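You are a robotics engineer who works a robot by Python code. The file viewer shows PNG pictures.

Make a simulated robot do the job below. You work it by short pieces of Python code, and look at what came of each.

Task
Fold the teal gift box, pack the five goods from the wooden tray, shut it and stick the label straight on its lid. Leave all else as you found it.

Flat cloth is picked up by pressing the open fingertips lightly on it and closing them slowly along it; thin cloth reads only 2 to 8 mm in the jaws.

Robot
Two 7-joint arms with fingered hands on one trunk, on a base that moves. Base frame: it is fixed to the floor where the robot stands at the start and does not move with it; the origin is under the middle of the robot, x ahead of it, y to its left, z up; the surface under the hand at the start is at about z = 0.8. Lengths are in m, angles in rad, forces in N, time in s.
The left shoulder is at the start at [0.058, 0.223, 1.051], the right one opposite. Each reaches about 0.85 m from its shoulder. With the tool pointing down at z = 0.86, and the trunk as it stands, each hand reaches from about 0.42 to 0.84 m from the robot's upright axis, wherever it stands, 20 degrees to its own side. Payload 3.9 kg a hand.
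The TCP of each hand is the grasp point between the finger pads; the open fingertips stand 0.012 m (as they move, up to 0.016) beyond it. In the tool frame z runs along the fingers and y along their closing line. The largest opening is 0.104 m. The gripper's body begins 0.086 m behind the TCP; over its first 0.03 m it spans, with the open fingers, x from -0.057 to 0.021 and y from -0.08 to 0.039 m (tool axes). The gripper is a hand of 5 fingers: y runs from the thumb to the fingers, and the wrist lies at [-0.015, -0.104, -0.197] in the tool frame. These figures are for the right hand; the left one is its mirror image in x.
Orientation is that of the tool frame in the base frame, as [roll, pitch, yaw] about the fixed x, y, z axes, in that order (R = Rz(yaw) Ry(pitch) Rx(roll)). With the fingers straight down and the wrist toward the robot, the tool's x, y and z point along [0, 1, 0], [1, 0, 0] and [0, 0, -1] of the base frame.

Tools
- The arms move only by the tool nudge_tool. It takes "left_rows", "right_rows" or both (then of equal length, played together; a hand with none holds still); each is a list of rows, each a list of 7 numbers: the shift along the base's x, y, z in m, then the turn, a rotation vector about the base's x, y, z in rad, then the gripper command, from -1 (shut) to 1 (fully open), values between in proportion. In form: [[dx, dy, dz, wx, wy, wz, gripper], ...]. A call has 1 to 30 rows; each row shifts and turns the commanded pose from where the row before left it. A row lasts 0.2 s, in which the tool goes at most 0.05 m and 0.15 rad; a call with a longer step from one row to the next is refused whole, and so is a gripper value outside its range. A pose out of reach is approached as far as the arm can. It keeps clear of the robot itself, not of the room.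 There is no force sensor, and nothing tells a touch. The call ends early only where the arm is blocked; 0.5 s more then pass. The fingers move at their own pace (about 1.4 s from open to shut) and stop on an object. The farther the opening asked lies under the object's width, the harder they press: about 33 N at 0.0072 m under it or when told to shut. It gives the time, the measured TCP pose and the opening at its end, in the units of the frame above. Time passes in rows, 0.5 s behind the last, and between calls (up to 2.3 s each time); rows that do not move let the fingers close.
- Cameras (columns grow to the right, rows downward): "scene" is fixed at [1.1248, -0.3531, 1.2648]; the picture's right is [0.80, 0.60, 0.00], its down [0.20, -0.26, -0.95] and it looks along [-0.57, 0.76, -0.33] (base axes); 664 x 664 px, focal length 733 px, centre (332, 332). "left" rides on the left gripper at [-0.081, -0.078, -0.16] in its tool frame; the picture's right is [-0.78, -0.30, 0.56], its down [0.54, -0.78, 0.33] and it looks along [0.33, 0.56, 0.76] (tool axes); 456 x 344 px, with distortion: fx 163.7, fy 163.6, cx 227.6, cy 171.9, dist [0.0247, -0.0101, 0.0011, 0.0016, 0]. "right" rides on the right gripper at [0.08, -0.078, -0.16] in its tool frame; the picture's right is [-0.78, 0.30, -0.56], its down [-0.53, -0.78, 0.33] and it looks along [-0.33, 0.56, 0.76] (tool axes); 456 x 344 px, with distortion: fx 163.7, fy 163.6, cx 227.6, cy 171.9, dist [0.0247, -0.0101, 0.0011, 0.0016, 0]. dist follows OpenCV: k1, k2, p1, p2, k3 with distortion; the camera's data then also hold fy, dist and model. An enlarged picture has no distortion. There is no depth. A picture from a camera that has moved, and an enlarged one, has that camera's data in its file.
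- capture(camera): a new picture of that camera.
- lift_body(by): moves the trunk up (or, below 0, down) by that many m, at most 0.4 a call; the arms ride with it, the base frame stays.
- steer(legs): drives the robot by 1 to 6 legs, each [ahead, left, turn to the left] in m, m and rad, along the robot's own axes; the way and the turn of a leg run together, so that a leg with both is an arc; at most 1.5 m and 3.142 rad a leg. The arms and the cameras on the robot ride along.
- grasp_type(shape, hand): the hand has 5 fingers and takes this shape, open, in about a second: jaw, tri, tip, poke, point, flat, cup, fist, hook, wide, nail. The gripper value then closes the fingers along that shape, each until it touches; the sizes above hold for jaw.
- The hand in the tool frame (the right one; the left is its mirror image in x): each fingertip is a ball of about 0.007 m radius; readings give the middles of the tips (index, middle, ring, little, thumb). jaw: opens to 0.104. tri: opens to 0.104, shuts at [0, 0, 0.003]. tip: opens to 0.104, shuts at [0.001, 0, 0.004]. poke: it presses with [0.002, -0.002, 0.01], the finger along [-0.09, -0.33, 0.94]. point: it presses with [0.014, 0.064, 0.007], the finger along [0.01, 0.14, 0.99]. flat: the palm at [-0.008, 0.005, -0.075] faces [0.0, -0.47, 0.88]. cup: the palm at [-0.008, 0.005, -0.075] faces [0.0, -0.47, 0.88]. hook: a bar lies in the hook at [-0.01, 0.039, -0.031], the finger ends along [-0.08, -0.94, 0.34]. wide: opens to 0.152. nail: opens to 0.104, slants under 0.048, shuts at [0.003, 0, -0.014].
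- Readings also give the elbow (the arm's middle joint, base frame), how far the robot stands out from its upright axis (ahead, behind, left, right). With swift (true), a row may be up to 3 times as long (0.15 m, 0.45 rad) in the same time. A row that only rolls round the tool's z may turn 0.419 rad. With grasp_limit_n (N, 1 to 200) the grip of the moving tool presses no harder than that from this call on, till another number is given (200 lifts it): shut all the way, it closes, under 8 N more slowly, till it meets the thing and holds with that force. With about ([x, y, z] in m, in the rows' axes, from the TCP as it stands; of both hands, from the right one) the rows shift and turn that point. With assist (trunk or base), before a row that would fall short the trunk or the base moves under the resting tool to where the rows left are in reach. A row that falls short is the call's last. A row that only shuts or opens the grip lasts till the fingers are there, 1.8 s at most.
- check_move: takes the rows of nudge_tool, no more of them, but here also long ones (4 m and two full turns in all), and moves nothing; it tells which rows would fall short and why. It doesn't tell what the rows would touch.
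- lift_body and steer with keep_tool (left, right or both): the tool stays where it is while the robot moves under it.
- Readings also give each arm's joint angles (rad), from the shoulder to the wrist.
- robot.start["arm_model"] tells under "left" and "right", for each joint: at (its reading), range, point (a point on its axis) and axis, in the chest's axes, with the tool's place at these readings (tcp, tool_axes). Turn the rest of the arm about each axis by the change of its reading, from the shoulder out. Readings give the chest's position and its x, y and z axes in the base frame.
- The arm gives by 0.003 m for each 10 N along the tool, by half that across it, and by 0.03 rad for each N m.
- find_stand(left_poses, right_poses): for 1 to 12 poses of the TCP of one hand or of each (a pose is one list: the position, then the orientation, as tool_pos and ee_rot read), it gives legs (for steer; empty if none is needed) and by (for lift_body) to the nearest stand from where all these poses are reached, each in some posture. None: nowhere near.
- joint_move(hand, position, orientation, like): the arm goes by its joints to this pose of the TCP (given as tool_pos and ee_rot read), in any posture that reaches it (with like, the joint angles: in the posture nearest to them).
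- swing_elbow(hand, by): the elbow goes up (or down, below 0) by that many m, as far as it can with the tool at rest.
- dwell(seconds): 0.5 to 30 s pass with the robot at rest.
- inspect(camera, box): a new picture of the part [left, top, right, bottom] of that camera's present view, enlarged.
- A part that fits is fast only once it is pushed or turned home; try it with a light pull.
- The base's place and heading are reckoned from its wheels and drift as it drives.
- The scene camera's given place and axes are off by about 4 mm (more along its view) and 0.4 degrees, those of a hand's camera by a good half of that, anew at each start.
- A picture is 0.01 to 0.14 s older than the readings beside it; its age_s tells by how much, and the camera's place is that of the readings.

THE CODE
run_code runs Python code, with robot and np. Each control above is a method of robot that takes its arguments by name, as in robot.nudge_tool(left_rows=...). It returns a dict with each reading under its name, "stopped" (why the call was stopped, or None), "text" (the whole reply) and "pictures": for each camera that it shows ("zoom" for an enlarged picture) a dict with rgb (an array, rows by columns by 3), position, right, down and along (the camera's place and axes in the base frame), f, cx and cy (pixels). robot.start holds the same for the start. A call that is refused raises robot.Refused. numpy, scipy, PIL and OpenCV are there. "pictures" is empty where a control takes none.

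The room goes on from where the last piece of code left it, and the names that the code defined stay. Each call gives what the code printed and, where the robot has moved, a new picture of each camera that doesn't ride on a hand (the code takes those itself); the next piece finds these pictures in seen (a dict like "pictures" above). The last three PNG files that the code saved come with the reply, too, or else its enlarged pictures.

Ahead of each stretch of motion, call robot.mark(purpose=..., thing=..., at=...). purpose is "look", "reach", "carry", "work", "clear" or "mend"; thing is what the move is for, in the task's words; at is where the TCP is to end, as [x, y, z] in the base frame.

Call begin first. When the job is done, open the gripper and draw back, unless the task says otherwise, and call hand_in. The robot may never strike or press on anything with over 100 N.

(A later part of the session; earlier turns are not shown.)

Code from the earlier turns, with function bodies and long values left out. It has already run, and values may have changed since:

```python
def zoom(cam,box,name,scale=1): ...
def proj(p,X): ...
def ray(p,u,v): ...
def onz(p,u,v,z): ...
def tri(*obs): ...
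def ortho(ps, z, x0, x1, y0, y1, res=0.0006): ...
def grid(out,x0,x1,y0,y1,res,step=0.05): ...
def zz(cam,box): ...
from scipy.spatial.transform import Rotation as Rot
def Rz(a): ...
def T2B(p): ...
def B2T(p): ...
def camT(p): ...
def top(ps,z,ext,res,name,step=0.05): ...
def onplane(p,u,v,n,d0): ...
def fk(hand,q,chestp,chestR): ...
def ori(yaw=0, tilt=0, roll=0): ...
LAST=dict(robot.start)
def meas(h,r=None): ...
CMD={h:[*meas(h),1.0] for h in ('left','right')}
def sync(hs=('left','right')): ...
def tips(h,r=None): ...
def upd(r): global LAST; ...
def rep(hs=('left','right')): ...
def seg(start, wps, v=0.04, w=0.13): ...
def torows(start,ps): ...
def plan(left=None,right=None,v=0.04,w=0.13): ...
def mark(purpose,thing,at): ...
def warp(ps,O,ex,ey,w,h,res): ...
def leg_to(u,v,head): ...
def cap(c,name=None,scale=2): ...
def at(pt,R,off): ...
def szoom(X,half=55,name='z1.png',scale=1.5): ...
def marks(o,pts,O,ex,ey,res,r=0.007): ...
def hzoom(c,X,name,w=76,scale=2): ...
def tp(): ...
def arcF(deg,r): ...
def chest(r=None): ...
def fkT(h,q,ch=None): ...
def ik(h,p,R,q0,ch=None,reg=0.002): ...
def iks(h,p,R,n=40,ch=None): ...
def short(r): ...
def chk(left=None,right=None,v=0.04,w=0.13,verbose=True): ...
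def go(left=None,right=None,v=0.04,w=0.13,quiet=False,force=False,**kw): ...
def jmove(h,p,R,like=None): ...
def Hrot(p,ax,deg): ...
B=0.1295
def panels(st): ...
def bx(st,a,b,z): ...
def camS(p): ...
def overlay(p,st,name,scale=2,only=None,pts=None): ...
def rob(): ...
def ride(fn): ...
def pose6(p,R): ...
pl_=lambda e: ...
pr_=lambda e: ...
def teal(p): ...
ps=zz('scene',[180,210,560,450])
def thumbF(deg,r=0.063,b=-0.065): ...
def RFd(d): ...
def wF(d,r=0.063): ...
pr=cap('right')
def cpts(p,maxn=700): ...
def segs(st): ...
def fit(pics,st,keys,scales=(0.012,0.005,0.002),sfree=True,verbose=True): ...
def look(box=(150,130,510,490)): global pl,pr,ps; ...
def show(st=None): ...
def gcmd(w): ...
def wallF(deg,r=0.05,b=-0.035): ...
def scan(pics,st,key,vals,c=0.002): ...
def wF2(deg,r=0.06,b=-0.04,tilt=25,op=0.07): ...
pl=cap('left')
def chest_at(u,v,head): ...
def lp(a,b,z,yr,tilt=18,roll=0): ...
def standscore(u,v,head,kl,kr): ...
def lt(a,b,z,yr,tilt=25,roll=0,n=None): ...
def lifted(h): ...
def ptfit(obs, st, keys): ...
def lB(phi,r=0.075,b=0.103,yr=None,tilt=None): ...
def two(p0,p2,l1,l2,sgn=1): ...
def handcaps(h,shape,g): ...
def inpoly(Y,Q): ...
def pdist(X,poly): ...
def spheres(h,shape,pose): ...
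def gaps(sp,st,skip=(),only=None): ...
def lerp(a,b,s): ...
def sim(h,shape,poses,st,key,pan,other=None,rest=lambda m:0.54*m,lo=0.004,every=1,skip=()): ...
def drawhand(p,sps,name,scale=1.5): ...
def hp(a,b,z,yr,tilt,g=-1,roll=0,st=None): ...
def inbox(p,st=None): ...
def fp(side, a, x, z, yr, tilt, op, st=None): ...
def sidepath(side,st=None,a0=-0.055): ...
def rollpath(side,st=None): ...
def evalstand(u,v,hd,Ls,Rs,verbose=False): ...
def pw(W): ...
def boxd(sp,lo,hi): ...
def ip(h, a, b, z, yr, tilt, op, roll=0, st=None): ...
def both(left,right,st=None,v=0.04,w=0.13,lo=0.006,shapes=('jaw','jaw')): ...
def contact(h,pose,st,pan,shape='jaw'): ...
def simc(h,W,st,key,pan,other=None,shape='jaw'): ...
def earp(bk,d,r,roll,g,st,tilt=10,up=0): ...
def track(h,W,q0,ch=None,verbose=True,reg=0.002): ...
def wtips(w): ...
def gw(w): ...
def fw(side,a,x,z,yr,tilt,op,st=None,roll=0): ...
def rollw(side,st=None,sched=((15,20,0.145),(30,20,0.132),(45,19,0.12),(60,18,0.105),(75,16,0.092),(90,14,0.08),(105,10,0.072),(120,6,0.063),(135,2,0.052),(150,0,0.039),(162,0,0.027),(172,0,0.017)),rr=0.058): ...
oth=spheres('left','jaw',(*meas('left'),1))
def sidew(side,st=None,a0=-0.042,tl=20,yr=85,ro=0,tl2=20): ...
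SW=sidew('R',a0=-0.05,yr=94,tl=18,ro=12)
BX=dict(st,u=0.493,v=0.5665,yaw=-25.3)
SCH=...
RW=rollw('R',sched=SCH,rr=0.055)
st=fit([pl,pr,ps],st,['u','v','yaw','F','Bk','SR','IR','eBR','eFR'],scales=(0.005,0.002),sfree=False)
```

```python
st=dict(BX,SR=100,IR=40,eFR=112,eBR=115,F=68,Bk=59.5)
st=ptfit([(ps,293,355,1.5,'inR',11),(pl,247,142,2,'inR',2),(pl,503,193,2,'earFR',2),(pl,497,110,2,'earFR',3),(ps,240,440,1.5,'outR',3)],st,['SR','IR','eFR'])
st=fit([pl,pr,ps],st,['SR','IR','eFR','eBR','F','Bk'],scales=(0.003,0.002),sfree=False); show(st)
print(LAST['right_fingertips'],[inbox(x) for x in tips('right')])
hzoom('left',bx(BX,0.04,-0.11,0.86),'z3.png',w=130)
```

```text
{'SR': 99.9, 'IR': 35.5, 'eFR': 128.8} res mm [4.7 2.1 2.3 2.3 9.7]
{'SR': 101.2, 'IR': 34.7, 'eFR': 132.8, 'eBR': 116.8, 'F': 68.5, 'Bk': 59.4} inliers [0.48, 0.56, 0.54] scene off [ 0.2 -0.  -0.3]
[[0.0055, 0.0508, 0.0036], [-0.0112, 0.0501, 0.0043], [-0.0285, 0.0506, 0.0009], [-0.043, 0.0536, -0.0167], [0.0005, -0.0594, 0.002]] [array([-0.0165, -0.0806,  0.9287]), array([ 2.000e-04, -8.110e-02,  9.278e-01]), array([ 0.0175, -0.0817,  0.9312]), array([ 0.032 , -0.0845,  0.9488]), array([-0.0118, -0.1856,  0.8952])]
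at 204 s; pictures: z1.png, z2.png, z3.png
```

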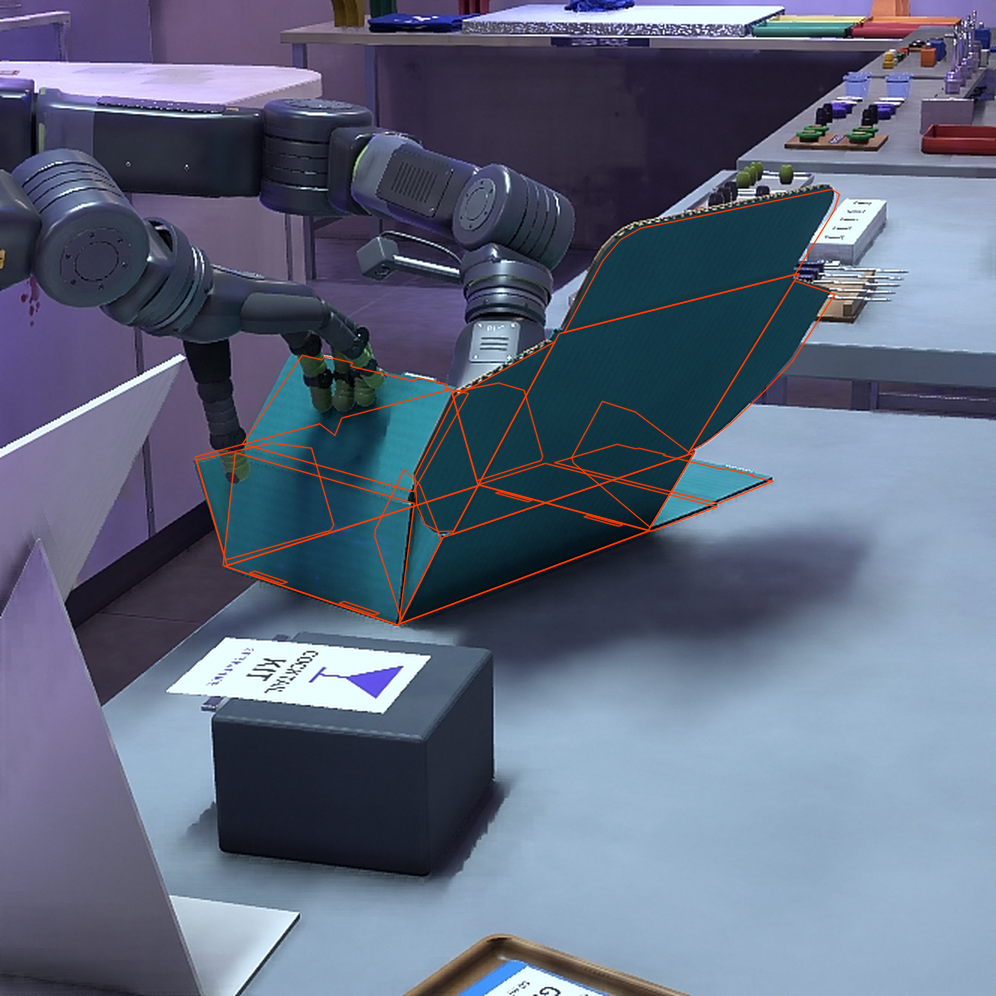

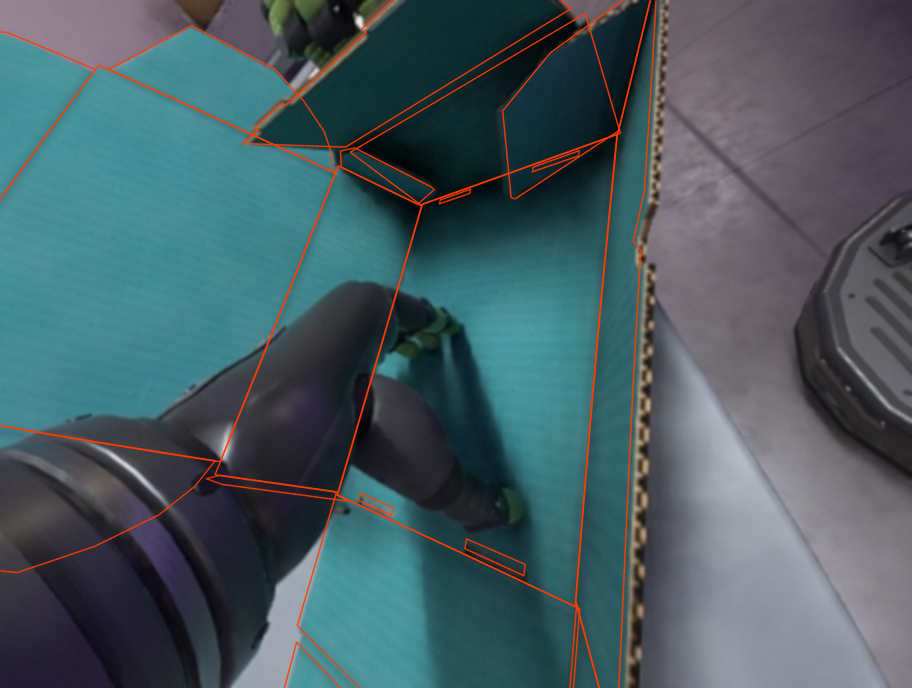

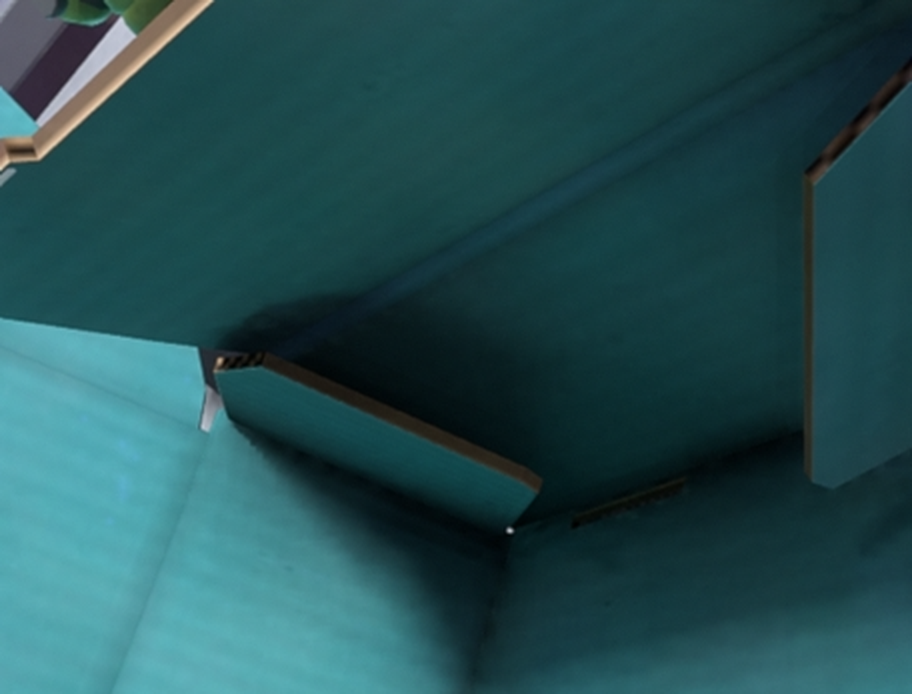

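```python
BX=dict(st)
r=upd(robot.capture(camera='right')); print(r.get('right_fingertips'),r.get('right_width'))
def tf(h,T_,F_,lean,st=None):
    # pose with thumb tip at T_ and index tip at F_ (box frame a,b,height over the floor); lean: hand top toward its little-finger side
    st=st or BX; s=1 if h=='right' else -1
    Tw=bx(st,T_[0],T_[1],0.8018+T_[2]); Fw=bx(st,F_[0],F_[1],0.8018+F_[2]); d=np.linalg.norm(Fw-Tw); op=np.sqrt(d*d-0.006**2)-0.015
    t=np.array([0,-(op/2+0.008),0.003]); f=np.array([s*0.006,op/2+0.007,0.004])
    def fr(y,zr):
        y=y/np.linalg.norm(y); z=zr-y*(y@zr); z/=np.linalg.norm(z); return np.c_[np.cross(y,z),y,z]
    R_=fr(Fw-Tw,np.array([0,0,-1.]))@Rot.from_rotvec([0,np.radians(s*lean),0]).as_matrix()@fr(f-t,np.array([0,0,1.])).T
    return (Tw-R_@t,R_,gcmd(op))
def onin(side,a,I,rr,S=90):
    p=np.radians(I); T2=np.array([-0.007*np.sin(p/2),0.0795+0.007*np.cos(p/2)]); e=np.array([-np.sin(p),np.cos(p)]); n=np.array([np.cos(p),np.sin(p)])
    x,z=T2+rr*e+0.0083*n; k=np.radians(90-S); x,z=x*np.cos(k)+z*np.sin(k),-x*np.sin(k)+z*np.cos(k)
    return (a,(1 if side=='L' else -1)*(B+x),z)
Q2=[tf('right',(-0.115,-0.215,0.06),(-0.02,-0.215,0.115),25),
    tf('right',(-0.12,-0.18,0.06),onin('R',-0.028,22,0.05,65),25),
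    tf('right',(-0.125,-0.145,0.062),onin('R',-0.035,27,0.05,80),25),
    tf('right',(-0.125,-0.115,0.062),onin('R',-0.035,33,0.05,89),25),
    tf('right',(-0.094,-0.113,0.062),onin('R',-0.015,38,0.05),25),
    tf('right',(-0.094,-0.113,0.06),onin('R',-0.015,52,0.052),20),
    tf('right',(-0.094,-0.115,0.058),onin('R',-0.015,66,0.054),14),
    tf('right',(-0.094,-0.115,0.056),onin('R',-0.015,80,0.054),7),
    tf('right',(-0.094,-0.115,0.052),onin('R',-0.015,94,0.054),0),
    tf('right',(-0.094,-0.117,0.046),onin('R',-0.015,106,0.052),0)]
Q3=[tf('right',(-0.098,-0.14,0.046),onin('R',-0.022,106,0.052),0),tf('right',(-0.075,-0.146,0.048),onin('R',-0.022,106,0.052),0),tf('right',(-0.045,-0.141,0.05),onin('R',-0.02,106,0.052),0),tf('right',(-0.011,-0.14,0.052),onin('R',-0.017,106,0.054),0)]
pw(Q2+Q3)
tent=hp(0.008,0.116,0.7975,-90,0.5,1)
SU=dict(BX,Bk=88,F=88,eFR=90,eBR=90,SR=90,eBL=95)
ot=spheres('left','wide',tent); print({k:(round(v[0]*1000),str(v[1])) for k,v in gaps(ot,dict(SU,IR=90)).items() if v[0]<0.02})
for w_,(S_,I_,F_) in zip(Q2+Q3,[(55,19,68),(65,22,68),(80,27,68),(89,33,68),(90,38,88),(90,52,88),(90,66,88),(90,80,88),(90,94,88)]+[(90,106,86)]*5):
    sp=spheres('right','jaw',w_); print(S_,I_,{k:(round(v[0]*1000),str(v[1])) for k,v in gaps(sp,dict(SU,SR=S_,IR=I_,F=F_)).items() if v[0]<0.006},round((np.linalg.norm(sp[1][:,None]-ot[1],axis=2)-sp[2][:,None]-ot[2]).min()*1000))
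for s_ in ((-0.092,0.569,0),(-0.092,0.569,-20),(-0.08,0.68,-20),(-0.07,0.76,-25),(-0.06,0.82,-25),(-0.08,0.70,-28)):
    evalstand(*s_,[tent,hp(0.04,0.116,0.84,-90,0.5,1)],Q2+Q3+RW[-4:])
```

```text
None None
[-0.0682 -0.2192  0.8911] yr 10 tilt 39 g 0.82 ()
[-0.0747 -0.1821  0.8977] yr 16 tilt 44 g 0.91 ()
[-0.0805 -0.1449  0.9022] yr 20 tilt 46 g 0.95 ()
[-0.0807 -0.1165  0.901 ] yr 17 tilt 45 g 0.92 ()
[-0.055  -0.1123  0.8997] yr 22 tilt 47 g 0.73 ()
[-0.0545 -0.106   0.8959] yr 26 tilt 43 g 0.71 ()
[-0.0541 -0.1013  0.8906] yr 29 tilt 36 g 0.70 ()
[-0.0539 -0.0977  0.8839] yr 28 tilt 29 g 0.64 ()
[-0.0539 -0.0956  0.8755] yr 26 tilt 23 g 0.59 ()
[-0.0538 -0.0974  0.8669] yr 27 tilt 20 g 0.56 ()
[-0.0585 -0.1086  0.8669] yr 39 tilt 18 g 0.76 ()
[-0.0465 -0.1112  0.8679] yr 51 tilt 18 g 0.55 ()
[-0.03   -0.1083  0.8688] yr 66 tilt 21 g 0.22 ()
[-0.0109 -0.1056  0.8696] yr 91 tilt 20 g 0.14 ()
{'base': (1, 't1'), 'earBL': (0, 'palm'), 'outL': (0, 'tt'), 'inL': (8, 'tt'), 'table': (3, 'tt')}
55 19 {} 253
65 22 {'inR': (0, 't0')} 223
80 27 {'inR': (1, 't0')} 193
89 33 {'front': (5, 'tt'), 'inR': (1, 't0')} 170
90 38 {'front': (-2, 'tt'), 'inR': (1, 't0')} 160
90 52 {'front': (-2, 'tt'), 'earFR': (6, 'tt'), 'inR': (1, 't0')} 146
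90 66 {'front': (-2, 'tt'), 'earFR': (4, 'tt'), 'outR': (6, 'tt'), 'inR': (1, 't0')} 132
90 80 {'front': (-2, 'tt'), 'earFR': (5, 'tt'), 'inR': (0, 't1')} 120
90 94 {'front': (-2, 'tt'), 'earFR': (5, 'tt'), 'inR': (-1, 't1')} 110
90 106 {'front': (-3, 'tt'), 'earFR': (3, 'tt'), 'outR': (5, 'tt'), 'inR': (-5, 't2')} 106
90 106 {'inR': (-4, 't1')} 107
90 106 {'inR': (-3, 't1')} 107
90 106 {'earFR': (4, 'tt'), 'outR': (2, 'tt'), 'inR': (-2, 't1')} 107
90 106 {'earFR': (3, 'tt'), 'outR': (1, 'tt'), 'inR': (0, 't1')} 102
(-0.092, 0.569, 0) left err 0.028 q2 -0.00..0.02 q4 0.13..0.13 q5 2.02..2.04 q6 -1.67..-1.65 q7 -1.89..-1.84 | right err 0.051 q2 0.51..0.94 q4 1.73..2.48 q5 -0.38..1.73 q6 -1.98..-0.76 q7 -0.39..2.10
(-0.092, 0.569, -20) left err 0.000 q2 0.69..0.82 q4 0.76..0.99 q5 2.10..2.11 q6 -1.61..-1.49 q7 -1.58..-1.55 | right err 0.000 q2 0.18..0.50 q4 1.33..2.41 q5 -0.31..1.73 q6 -1.62..-0.71 q7 -0.59..1.55
(-0.08, 0.68, -20) left err 0.000 q2 0.50..0.63 q4 0.75..1.00 q5 2.07..2.08 q6 -1.50..-1.38 q7 -1.43..-1.38 | right err 0.000 q2 0.43..0.94 q4 1.37..2.44 q5 -0.18..1.87 q6 -1.38..-0.63 q7 -0.80..1.58
(-0.07, 0.76, -25) left err 0.000 q2 0.50..0.62 q4 0.82..1.05 q5 2.05..2.07 q6 -1.41..-1.28 q7 -1.31..-1.25 | right err 0.000 q2 0.41..1.07 q4 1.19..2.34 q5 -0.00..1.94 q6 -1.30..-0.69 q7 -1.01..1.48
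(-0.06, 0.82, -25) left err 0.000 q2 0.34..0.47 q4 0.69..0.96 q5 2.03..2.06 q6 -1.39..-1.25 q7 -1.28..-1.20 | right err 0.000 q2 0.48..1.25 q4 1.08..2.30 q5 0.15..1.98 q6 -1.38..-0.66 q7 -1.13..1.49
(-0.08, 0.7, -28) left err 0.000 q2 0.73..0.84 q4 0.97..1.16 q5 2.08..2.09 q6 -1.43..-1.31 q7 -1.33..-1.31 | right err 0.000 q2 0.23..0.77 q4 1.16..2.32 q5 -0.11..1.88 q6 -1.26..-0.71 q7 -0.93..1.41
at 206 s; pictures: none, as the robot has not moved
```

```python
BK=[fw('R',0,-0.02,0.137,88,20,0.095),fw('R',-0.005,0.012,0.138,82,22,0.1),fw('R',-0.01,0.045,0.131,74,24,0.104),fw('R',-0.015,0.075,0.12,66,26,0.104),fw('R',-0.02,0.10,0.112,58,28,0.104)]
Lp=[(None,None,None,4),hp(-0.017,0.055,0.83,-57,0.5,1)+(1,),hp(-0.005,0.06,0.862,-64,0.5,1)+(1,)]
mark('mend','right side wall of the gift box (ears were pushed aside)',BK[-1][0])
go(Lp,[w_+(1,) for w_ in BK])
upd(robot.grasp_type(shape='wide',hand='left')); CMD['left'][2]=1
upd(robot.grasp_type(shape='jaw',hand='right')); CMD['right'][2]=1
print(LAST['left_fingertips'],LAST['right_fingertips'])
r=upd(robot.steer(legs=[leg_to(-0.08,0.70,-28)],keep_tool='both')); print(rob(),r['stopped'],short(r)); rep(); sync()
look(); st=dict(BX,SR=55,IR=18,eFR=87,eBR=88); st=fit([pl,pr,ps],st,['u','v','yaw','F','Bk','SR','IR'],scales=(0.012,0.006,0.003),sfree=False); show(st)
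```

```text
t 209.4 stopped: None
left pos [0.5155 0.6215 0.8581] err mm [ 1.4 -1.4 -3.9] rot err [ 0.001  0.005 -0.   ] w 0.104 elbow [0.27 0.9  1.05] q [ 1.72  0.39 -1.5   1.04  2.06 -1.22 -0.99]
right pos [0.3272 0.3498 0.8886] err mm [ 1.7  2.1 -1.2] rot err [ 0.004 -0.001 -0.005] w 0.1049 elbow [-0.03  0.01  1.04] q [ 1.92  1.62 -1.91  2.5   0.74 -0.46  0.79]
[[-0.0054, 0.0819, -0.0146], [0.0114, 0.0828, -0.0143], [0.028, 0.0835, -0.0167], [0.0458, 0.0775, -0.0386], [-0.0007, -0.0837, -0.0151]] [[0.005, 0.0591, 0.0033], [-0.011, 0.059, 0.0041], [-0.028, 0.0591, 0.0], [-0.0433, 0.0575, -0.0201], [-0.0001, -0.0602, 0.0021]]
(np.float64(-0.07958284606937259), np.float64(0.697375846019561), np.float64(-28.365183808910018)) None []
t 215.6 stopped: None
left pos [0.5147 0.6187 0.8588] err mm [ 0.6 -4.2 -3.2] rot err [ 0.001  0.008 -0.007] w 0.152 elbow [0.38 0.99 1.06] q [ 1.74  0.94 -1.57  1.57  1.9  -1.   -0.53]
right pos [0.3237 0.347  0.8877] err mm [-1.8 -0.6 -2.1] rot err [ 0.002 -0.002 -0.012] w 0.1016 elbow [-0.11  0.14  1.06] q [ 1.81  1.07 -1.78  1.94  2.1  -0.33 -0.6 ]
{'u': 0.4914, 'v': 0.5668, 'yaw': -25.0, 'F': 65.7, 'Bk': 54.5, 'SR': 56.0, 'IR': 2.7} inliers [0.51, 0.67, 0.58] scene off [ 0.1 -0.  -0.1]
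at 216 s; pictures: scene, z1.png, z2.png, z3.png
```

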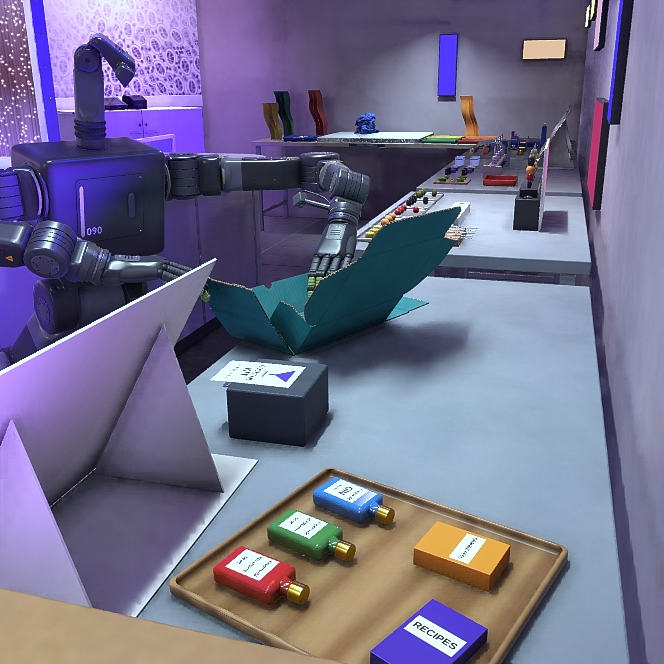

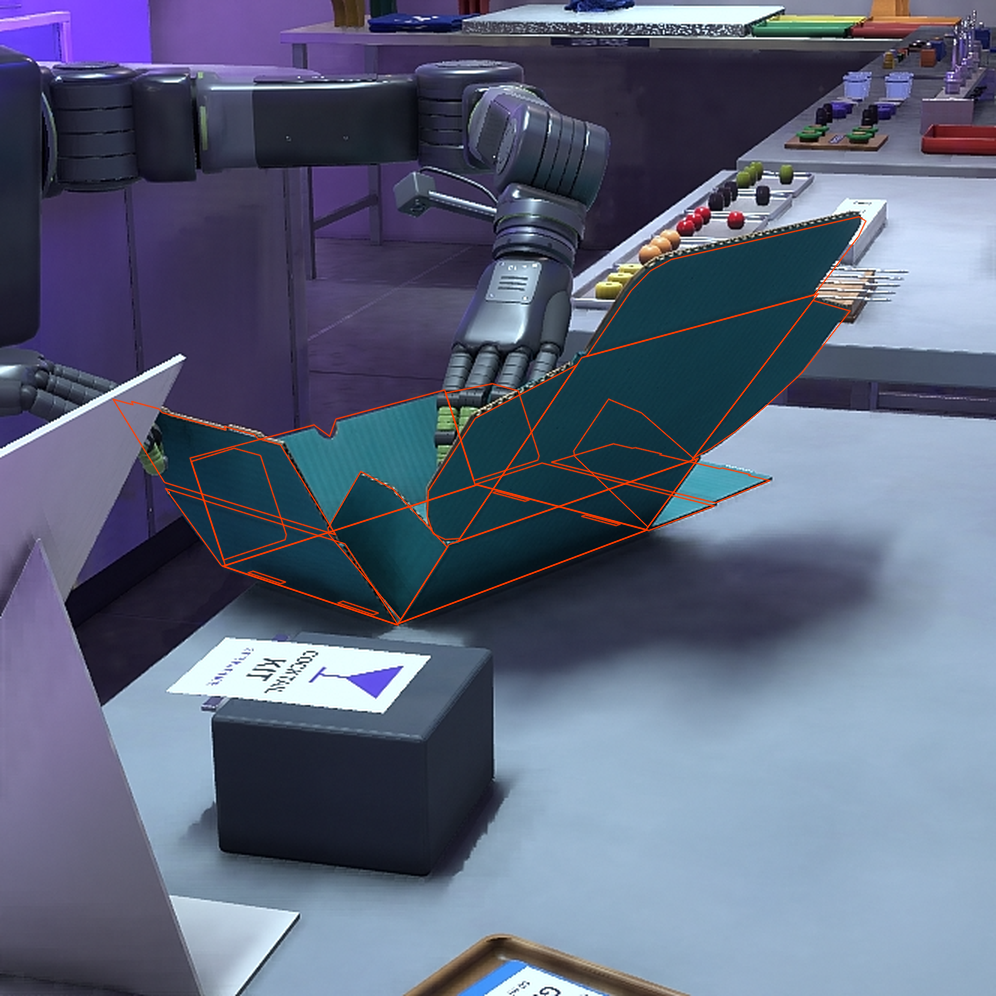

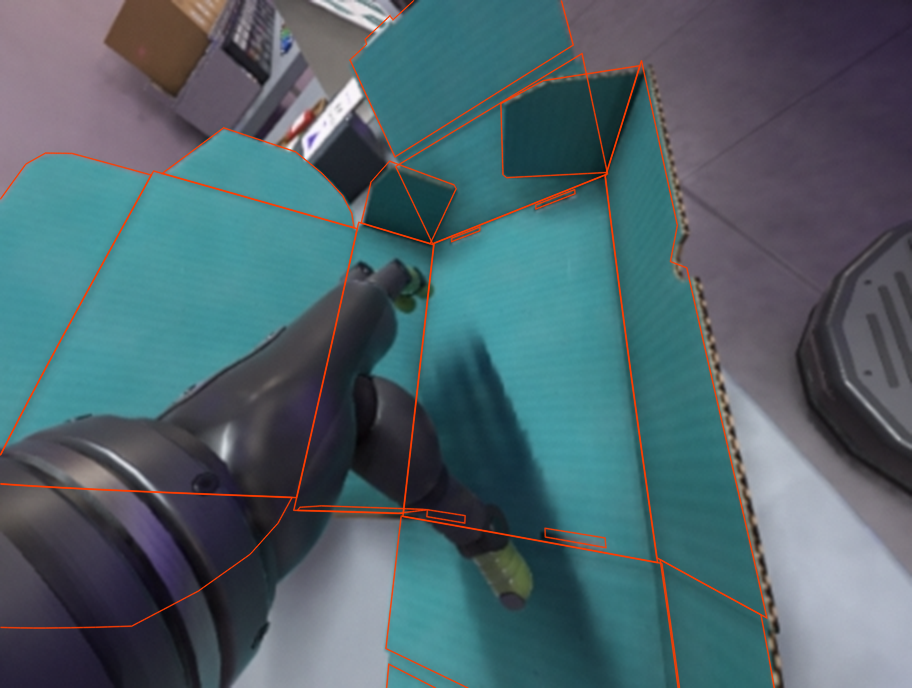

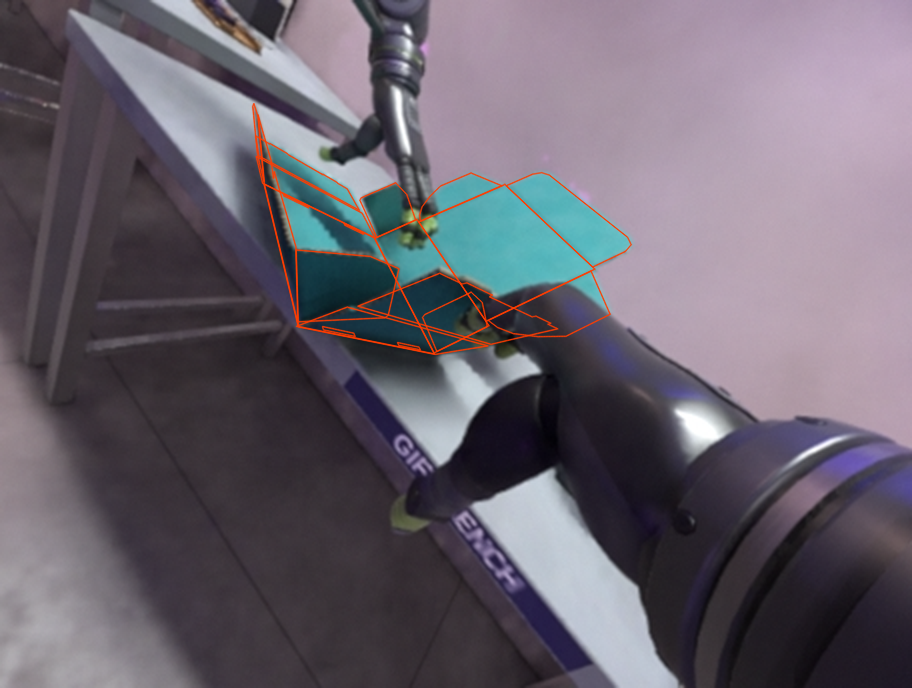

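```python
BX=dict(st); BX['eBL']=scan([pl,pr,ps],BX,'eBL',np.arange(80,115,1.)); BX['eBL']=96
TL=[hp(0.02,0.095,0.848,-80,0.5,1),hp(0.052,0.114,0.832,-90,0.5,1),hp(0.05,0.114,0.816,-90,0.5,1),hp(0.028,0.114,0.806,-90,0.5,1),hp(0.008,0.114,0.799,-90,0.5,1)]
_=sim('left','wide',[tuple(CMD['left'])]+TL,BX,'Bk',['earBL'],rest=lambda m:54,lo=0.012)
track('left',TL,LAST['left_joint angles'])
Q0=tf('right',(-0.118,-0.228,0.06),(-0.025,-0.232,0.112),25)
TRN=[hp(-0.055,-0.268,0.895,42,18,1,10),hp(-0.064,-0.25,0.895,24,24,0.9,20),Q0]
pw([tuple(CMD['right']),Q0]); 
Wd=seg(tuple(CMD['right']),TRN,0.03,0.1); track('right',Wd,LAST['right_joint angles'],reg=0.004); both(None,TRN,shapes=('wide','jaw'))
```

```text
eBL [(109.0, 3), (103.0, 15), (84.0, 2)] all 103.0
0 Bk 54 tt 56 {}
1 Bk 54 palm 29 {}
2 Bk 54 palm 17 {}
3 Bk 54 palm 4 {'back': (11, 't3')}
4 Bk 72 palm 1 {'base': (9, 't1'), 'outL': (8, 'tt'), 'table': (11, 'tt')}
5 Bk 86 palm 1 {'base': (2, 't1'), 'outL': (1, 'tt'), 'inL': (11, 'tt'), 'table': (4, 'tt')}
[ 1.67  0.87 -1.49  1.29  2.07 -1.21 -1.02] 0.0 elbow [0.39 0.97 1.04]
[ 1.65  0.71 -1.46  0.92  2.12 -1.41 -1.36] 0.0 elbow [0.4  0.92 1.03]
[ 1.62  0.72 -1.46  0.93  2.12 -1.38 -1.38] 0.0 elbow [0.4  0.92 1.02]
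[ 1.59  0.8  -1.47  1.08  2.12 -1.33 -1.33] 0.0 elbow [0.39 0.95 1.02]
[ 1.57  0.86 -1.47  1.21  2.11 -1.28 -1.29] 0.0 elbow [0.39 0.97 1.02]
[-0.0592 -0.27    0.8877] yr 57 tilt 28 g 1.00 ()
[-0.0723 -0.2342  0.8896] yr 7 tilt 38 g 0.76 ()
[ 1.91  1.04 -1.89  1.94  2.01 -0.32 -0.41] 0.0 elbow [-0.1   0.15  1.08]
[ 2.    1.02 -1.97  1.94  1.93 -0.32 -0.24] 0.0 elbow [-0.1   0.15  1.09]
[ 2.07  0.99 -2.03  1.94  1.88 -0.33 -0.08] 0.0 elbow [-0.09  0.15  1.11]
[ 2.12  0.96 -2.08  1.93  1.84 -0.35  0.05] 0.0 elbow [-0.09  0.15  1.12]
[ 2.15  0.96 -2.14  1.98  1.64 -0.27  0.31] 0.0 elbow [-0.09  0.15  1.12]
[ 2.07  1.   -2.05  2.03  1.32 -0.29  0.64] 0.0 elbow [-0.1   0.15  1.1 ]
[ 1.94  1.03 -1.91  2.07  1.07 -0.35  0.89] 0.0 elbow [-0.1   0.15  1.08]
[ 1.82  1.05 -1.79  2.11  0.87 -0.41  1.1 ] 0.0 elbow [-0.11  0.14  1.06]
[ 1.7   1.06 -1.67  2.18  0.64 -0.53  1.32] 0.0 elbow [-0.11  0.14  1.04]
[ 1.62  1.04 -1.6   2.23  0.47 -0.66  1.5 ] 0.0 elbow [-0.1   0.15  1.03]
[ 1.55  1.01 -1.55  2.28  0.34 -0.81  1.63] 0.0 elbow [-0.09  0.15  1.02]
[ 1.5   0.97 -1.53  2.32  0.24 -0.96  1.74] 0.0 elbow [-0.08  0.15  1.01]
[ 1.46  0.92 -1.52  2.35  0.16 -1.11  1.83] 0.0 elbow [-0.07  0.16  0.99]
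0 hands 199 {'r': {'inR': (4, 'f0')}} 
1 hands 199 {'r': {'inR': (5, 'f0')}} 
2 hands 199 {'r': {}} 
3 hands 198 {'r': {'inR': (5, 'f0')}} 
4 hands 198 {'r': {'inR': (5, 'f0')}} 
5 hands 198 {'r': {'inR': (5, 'f0')}} 
6 hands 200 {'r': {}} 
7 hands 202 {'r': {}} 
8 hands 205 {'r': {}} 
9 hands 208 {'r': {}}
at 216 s; pictures: none, as the robot has not moved
```

```python
TRN=[hp(-0.055,-0.272,0.893,44,14,1,6),hp(-0.062,-0.258,0.895,26,16,0.9,16),Q0]
mark('reach','rear-left ear and right side wall of the gift box',TL[1][0])
go([TL[0]+(3,),hp(0.05,0.11,0.834,-90,0.5,1)+(3,)],TRN)
look(); st=dict(BX); st['eBL']=scan([pl,pr,ps],st,'eBL',np.arange(80,115,1.)); st=fit([pl,pr,ps],st,['u','v','yaw','F','Bk','SR','IR','eBL'],scales=(0.004,0.002),sfree=False); show(st)
```

```text
t 219.0 stopped: None
left pos [0.5822 0.6458 0.8349] err mm [-1.   0.5  0.9] rot err [-0.001 -0.002  0.002] w 0.152 elbow [0.4  0.92 1.03] q [ 1.66  0.72 -1.48  0.96  2.13 -1.39 -1.34]
right pos [0.3274 0.3841 0.8896] err mm [ 0.5 -1.  -0. ] rot err [-0.005 -0.004  0.002] w 0.0884 elbow [-0.07  0.15  1.03] q [ 1.63  0.93 -1.71  2.35  0.13 -1.08  1.95]
eBL [(93.0, 9), (100.0, 27), (84.0, 1)] all 100.0
{'u': 0.4944, 'v': 0.5666, 'yaw': -25.4, 'F': 64.8, 'Bk': 54.8, 'SR': 56.3, 'IR': 1.1, 'eBL': 97.8} inliers [0.46, 0.69, 0.62] scene off [0.2 0.  0. ]
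at 219 s; pictures: scene, z1.png, z2.png, z3.png
```

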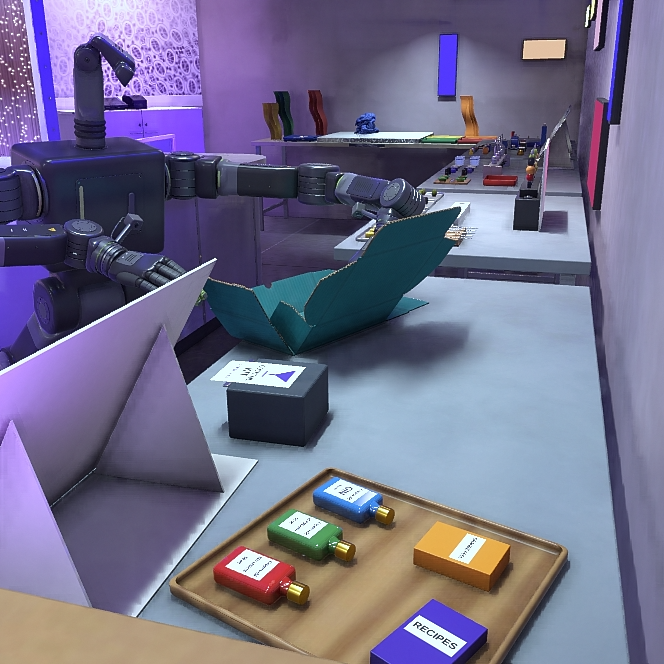

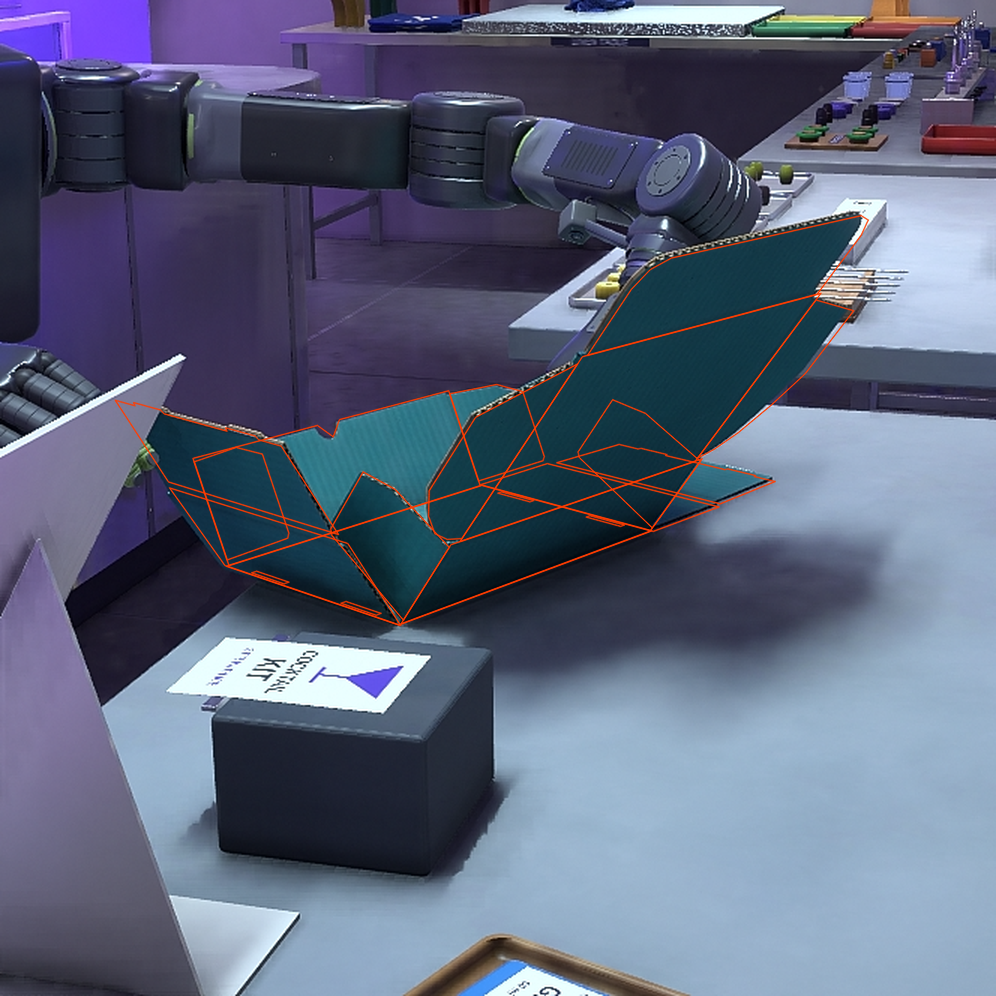

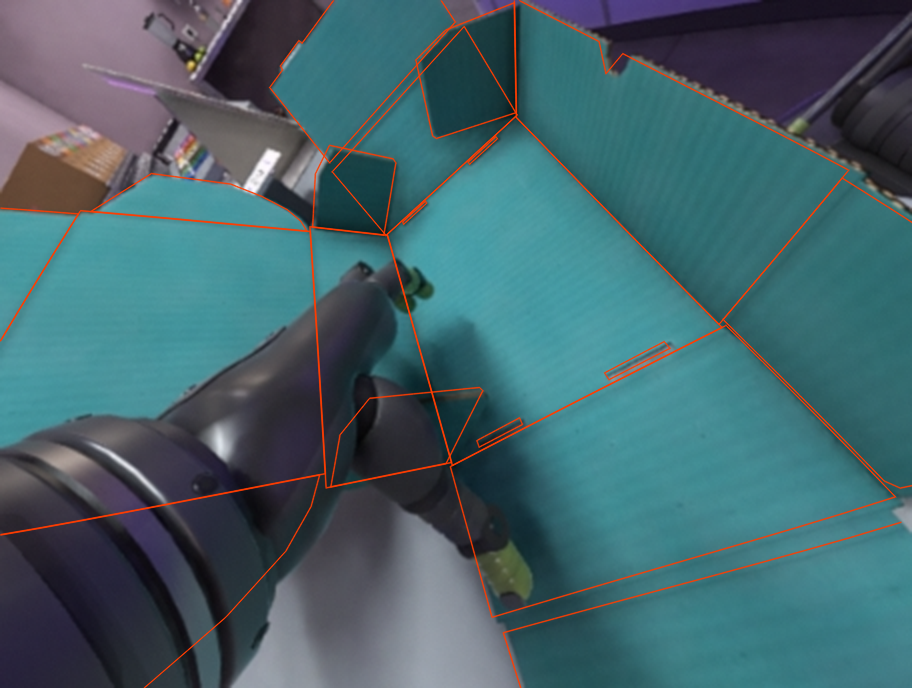

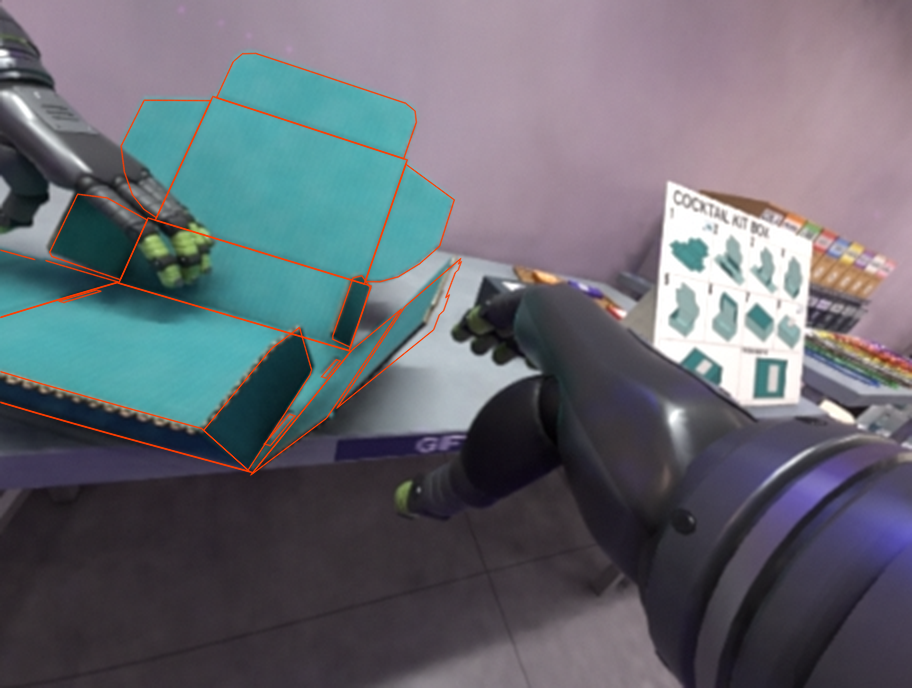

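```python
BX=dict(st,u=0.4935,yaw=-25.2)
TL2=[hp(0.048,0.11,0.818,-90,0.5,1)+(1,),hp(0.028,0.11,0.807,-90,0.5,1)+(2,),hp(0.008,0.11,0.799,-90,0.5,1)+(2,)]
mark('work','back wall of the gift box, by its rear-left ear',TL2[-1][0])
go(left=TL2)
look(); st=dict(BX); st['Bk']=scan([pl,pr,ps],st,'Bk',np.arange(50,100,1.)); st=fit([pl,pr,ps],st,['u','v','yaw','F','Bk','SR','IR','eBL'],scales=(0.008,0.004,0.002),sfree=False); show(st); hzoom('right',bx(BX,0.03,0.12,0.86),'z2.png',w=110)
```

```text
t 220.4 stopped: None
left pos [0.5466 0.6628 0.8002] err mm [-1.   0.1  1.2] rot err [-0.001 -0.008 -0.   ] w 0.152 elbow [0.39 0.97 1.02] q [ 1.57  0.86 -1.47  1.21  2.1  -1.28 -1.28]
Bk [(70.0, 43), (70.0, 225), (71.0, 176)] all 71.0
{'u': 0.4937, 'v': 0.5674, 'yaw': -25.5, 'F': 66.1, 'Bk': 70.6, 'SR': 55.3, 'IR': 7.2, 'eBL': 102.0} inliers [0.39, 0.8, 0.6] scene off [ 0.2  0.  -0.1]
at 220 s; pictures: scene, z1.png, z3.png, z2.png
```

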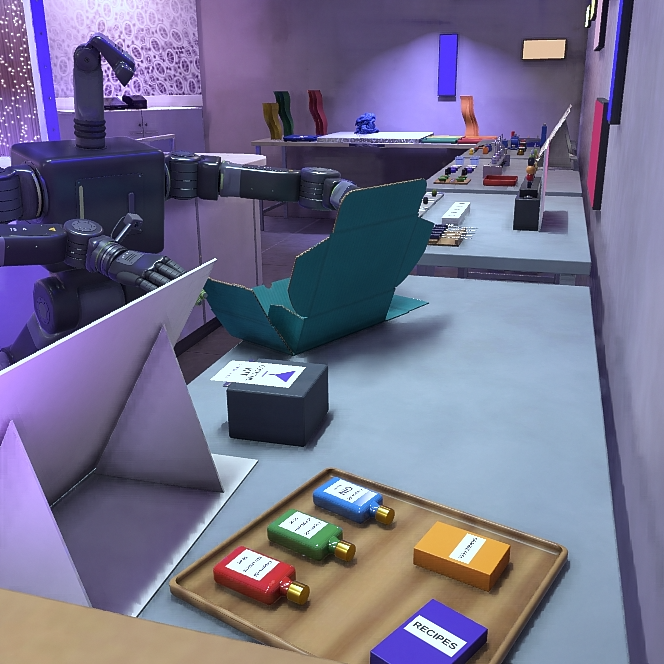

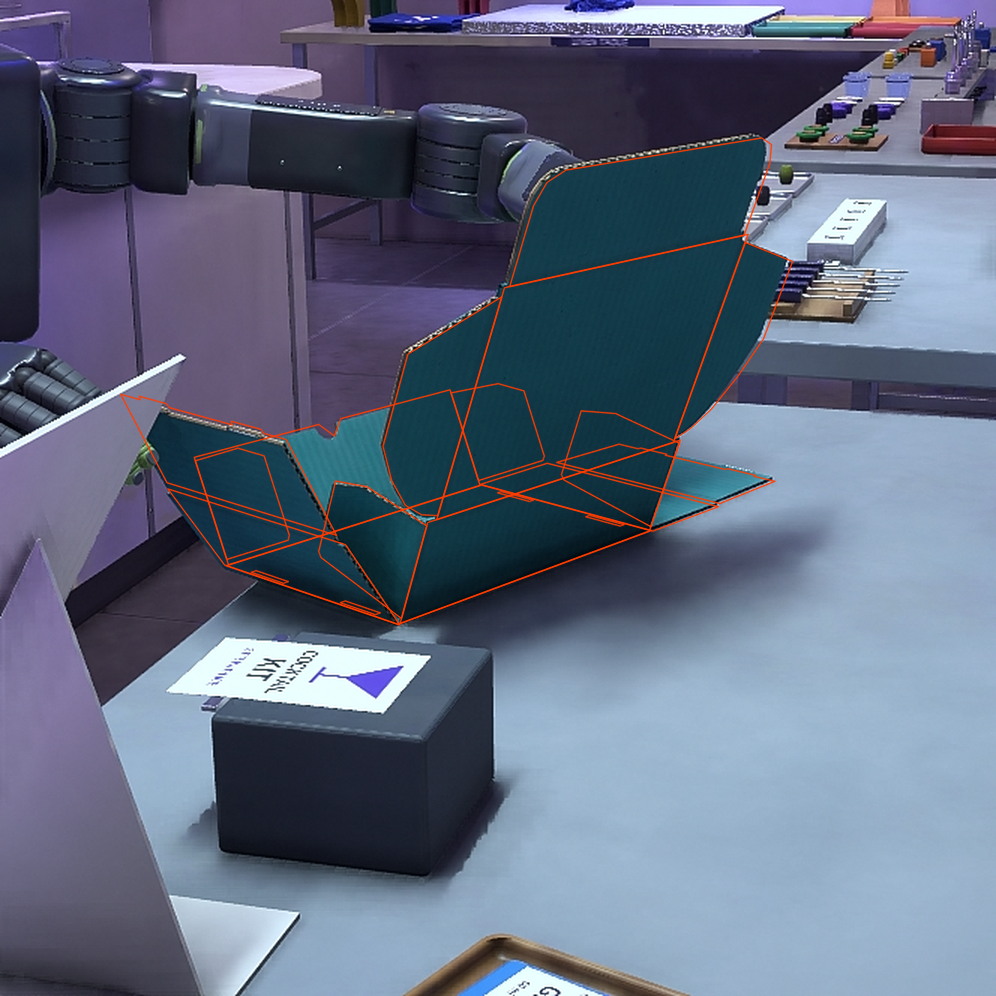

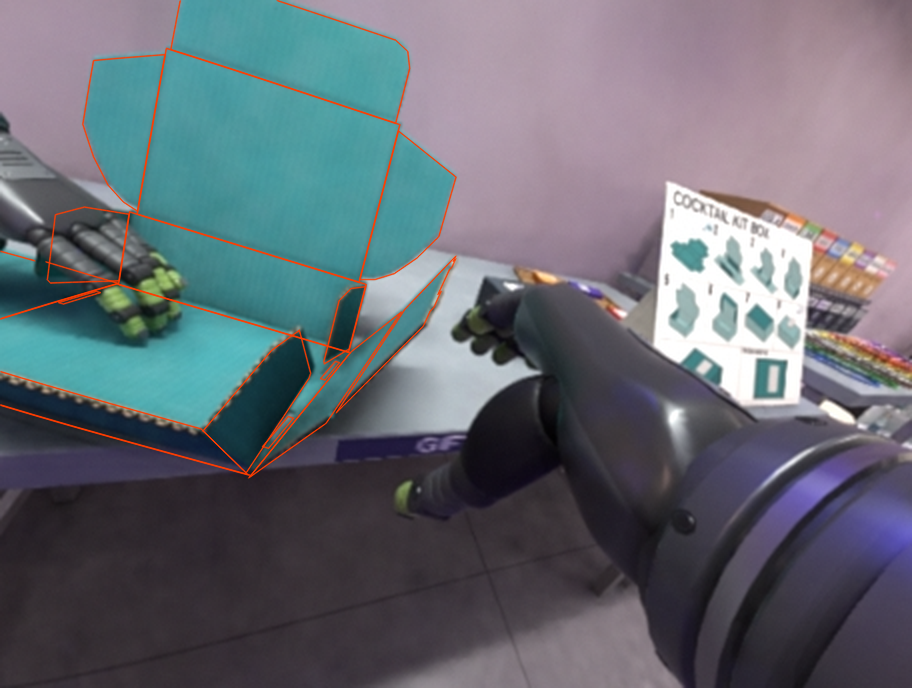

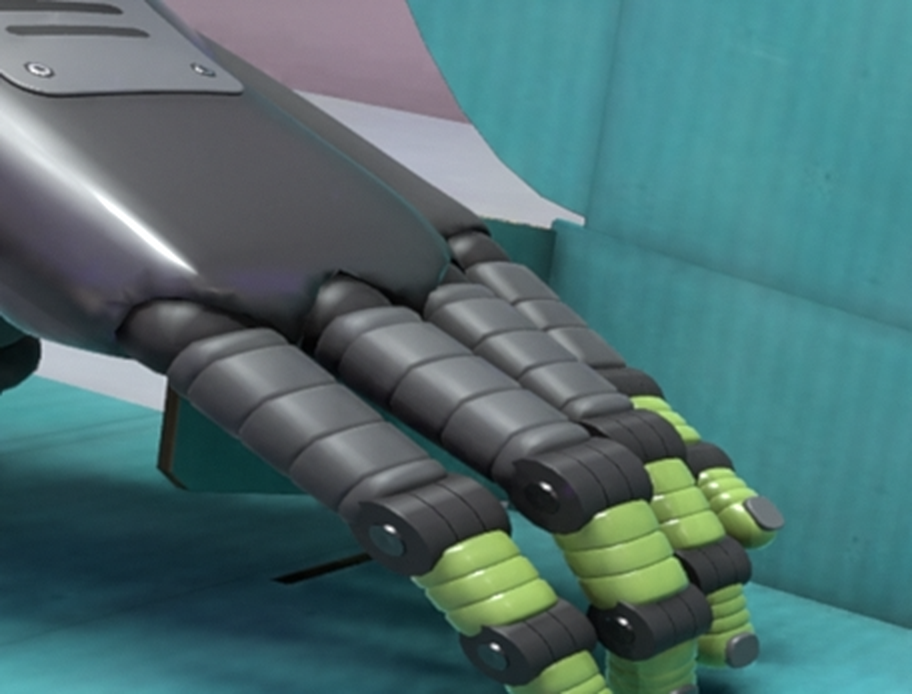

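```python
BX=dict(st,IR=3,SR=56)
tent=hp(0.003,0.113,0.789,-90,0.5,1,-6)
go(left=[hp(0.003,0.113,0.798,-90,0.5,1,-6)+(1,),tent+(2,)])
print([inbox(x) for x in tips('left')])
look(); st=dict(BX); st['Bk']=scan([pl,pr,ps],st,'Bk',np.arange(50,100,1.)); st=fit([pl,pr,ps],st,['u','v','yaw','F','Bk','SR','eBL'],scales=(0.005,0.002),sfree=False); show(st)
```

```text
t 221.4 stopped: None
left pos [0.5444 0.6682 0.7959] err mm [-0.6  0.   6.9] rot err [-0.013 -0.002  0.005] w 0.152 elbow [0.39 0.95 1.02] q [ 1.56  0.8  -1.46  1.09  2.14 -1.38 -1.29]
[array([-0.0011,  0.0311,  0.8125]), array([0.015 , 0.029 , 0.8094]), array([0.0323, 0.0297, 0.8114]), array([0.0521, 0.0362, 0.8314]), array([0.0036, 0.197 , 0.8105])]
Bk [(82.0, 34), (70.0, 242), (70.0, 169)] all 70.0
{'u': 0.4915, 'v': 0.5678, 'yaw': -25.3, 'F': 67.2, 'Bk': 69.5, 'SR': 57.2, 'eBL': 104.8} inliers [0.46, 0.73, 0.6] scene off [ 0.2  0.  -0.1]
at 221 s; pictures: scene, z1.png, z2.png, z3.png
```

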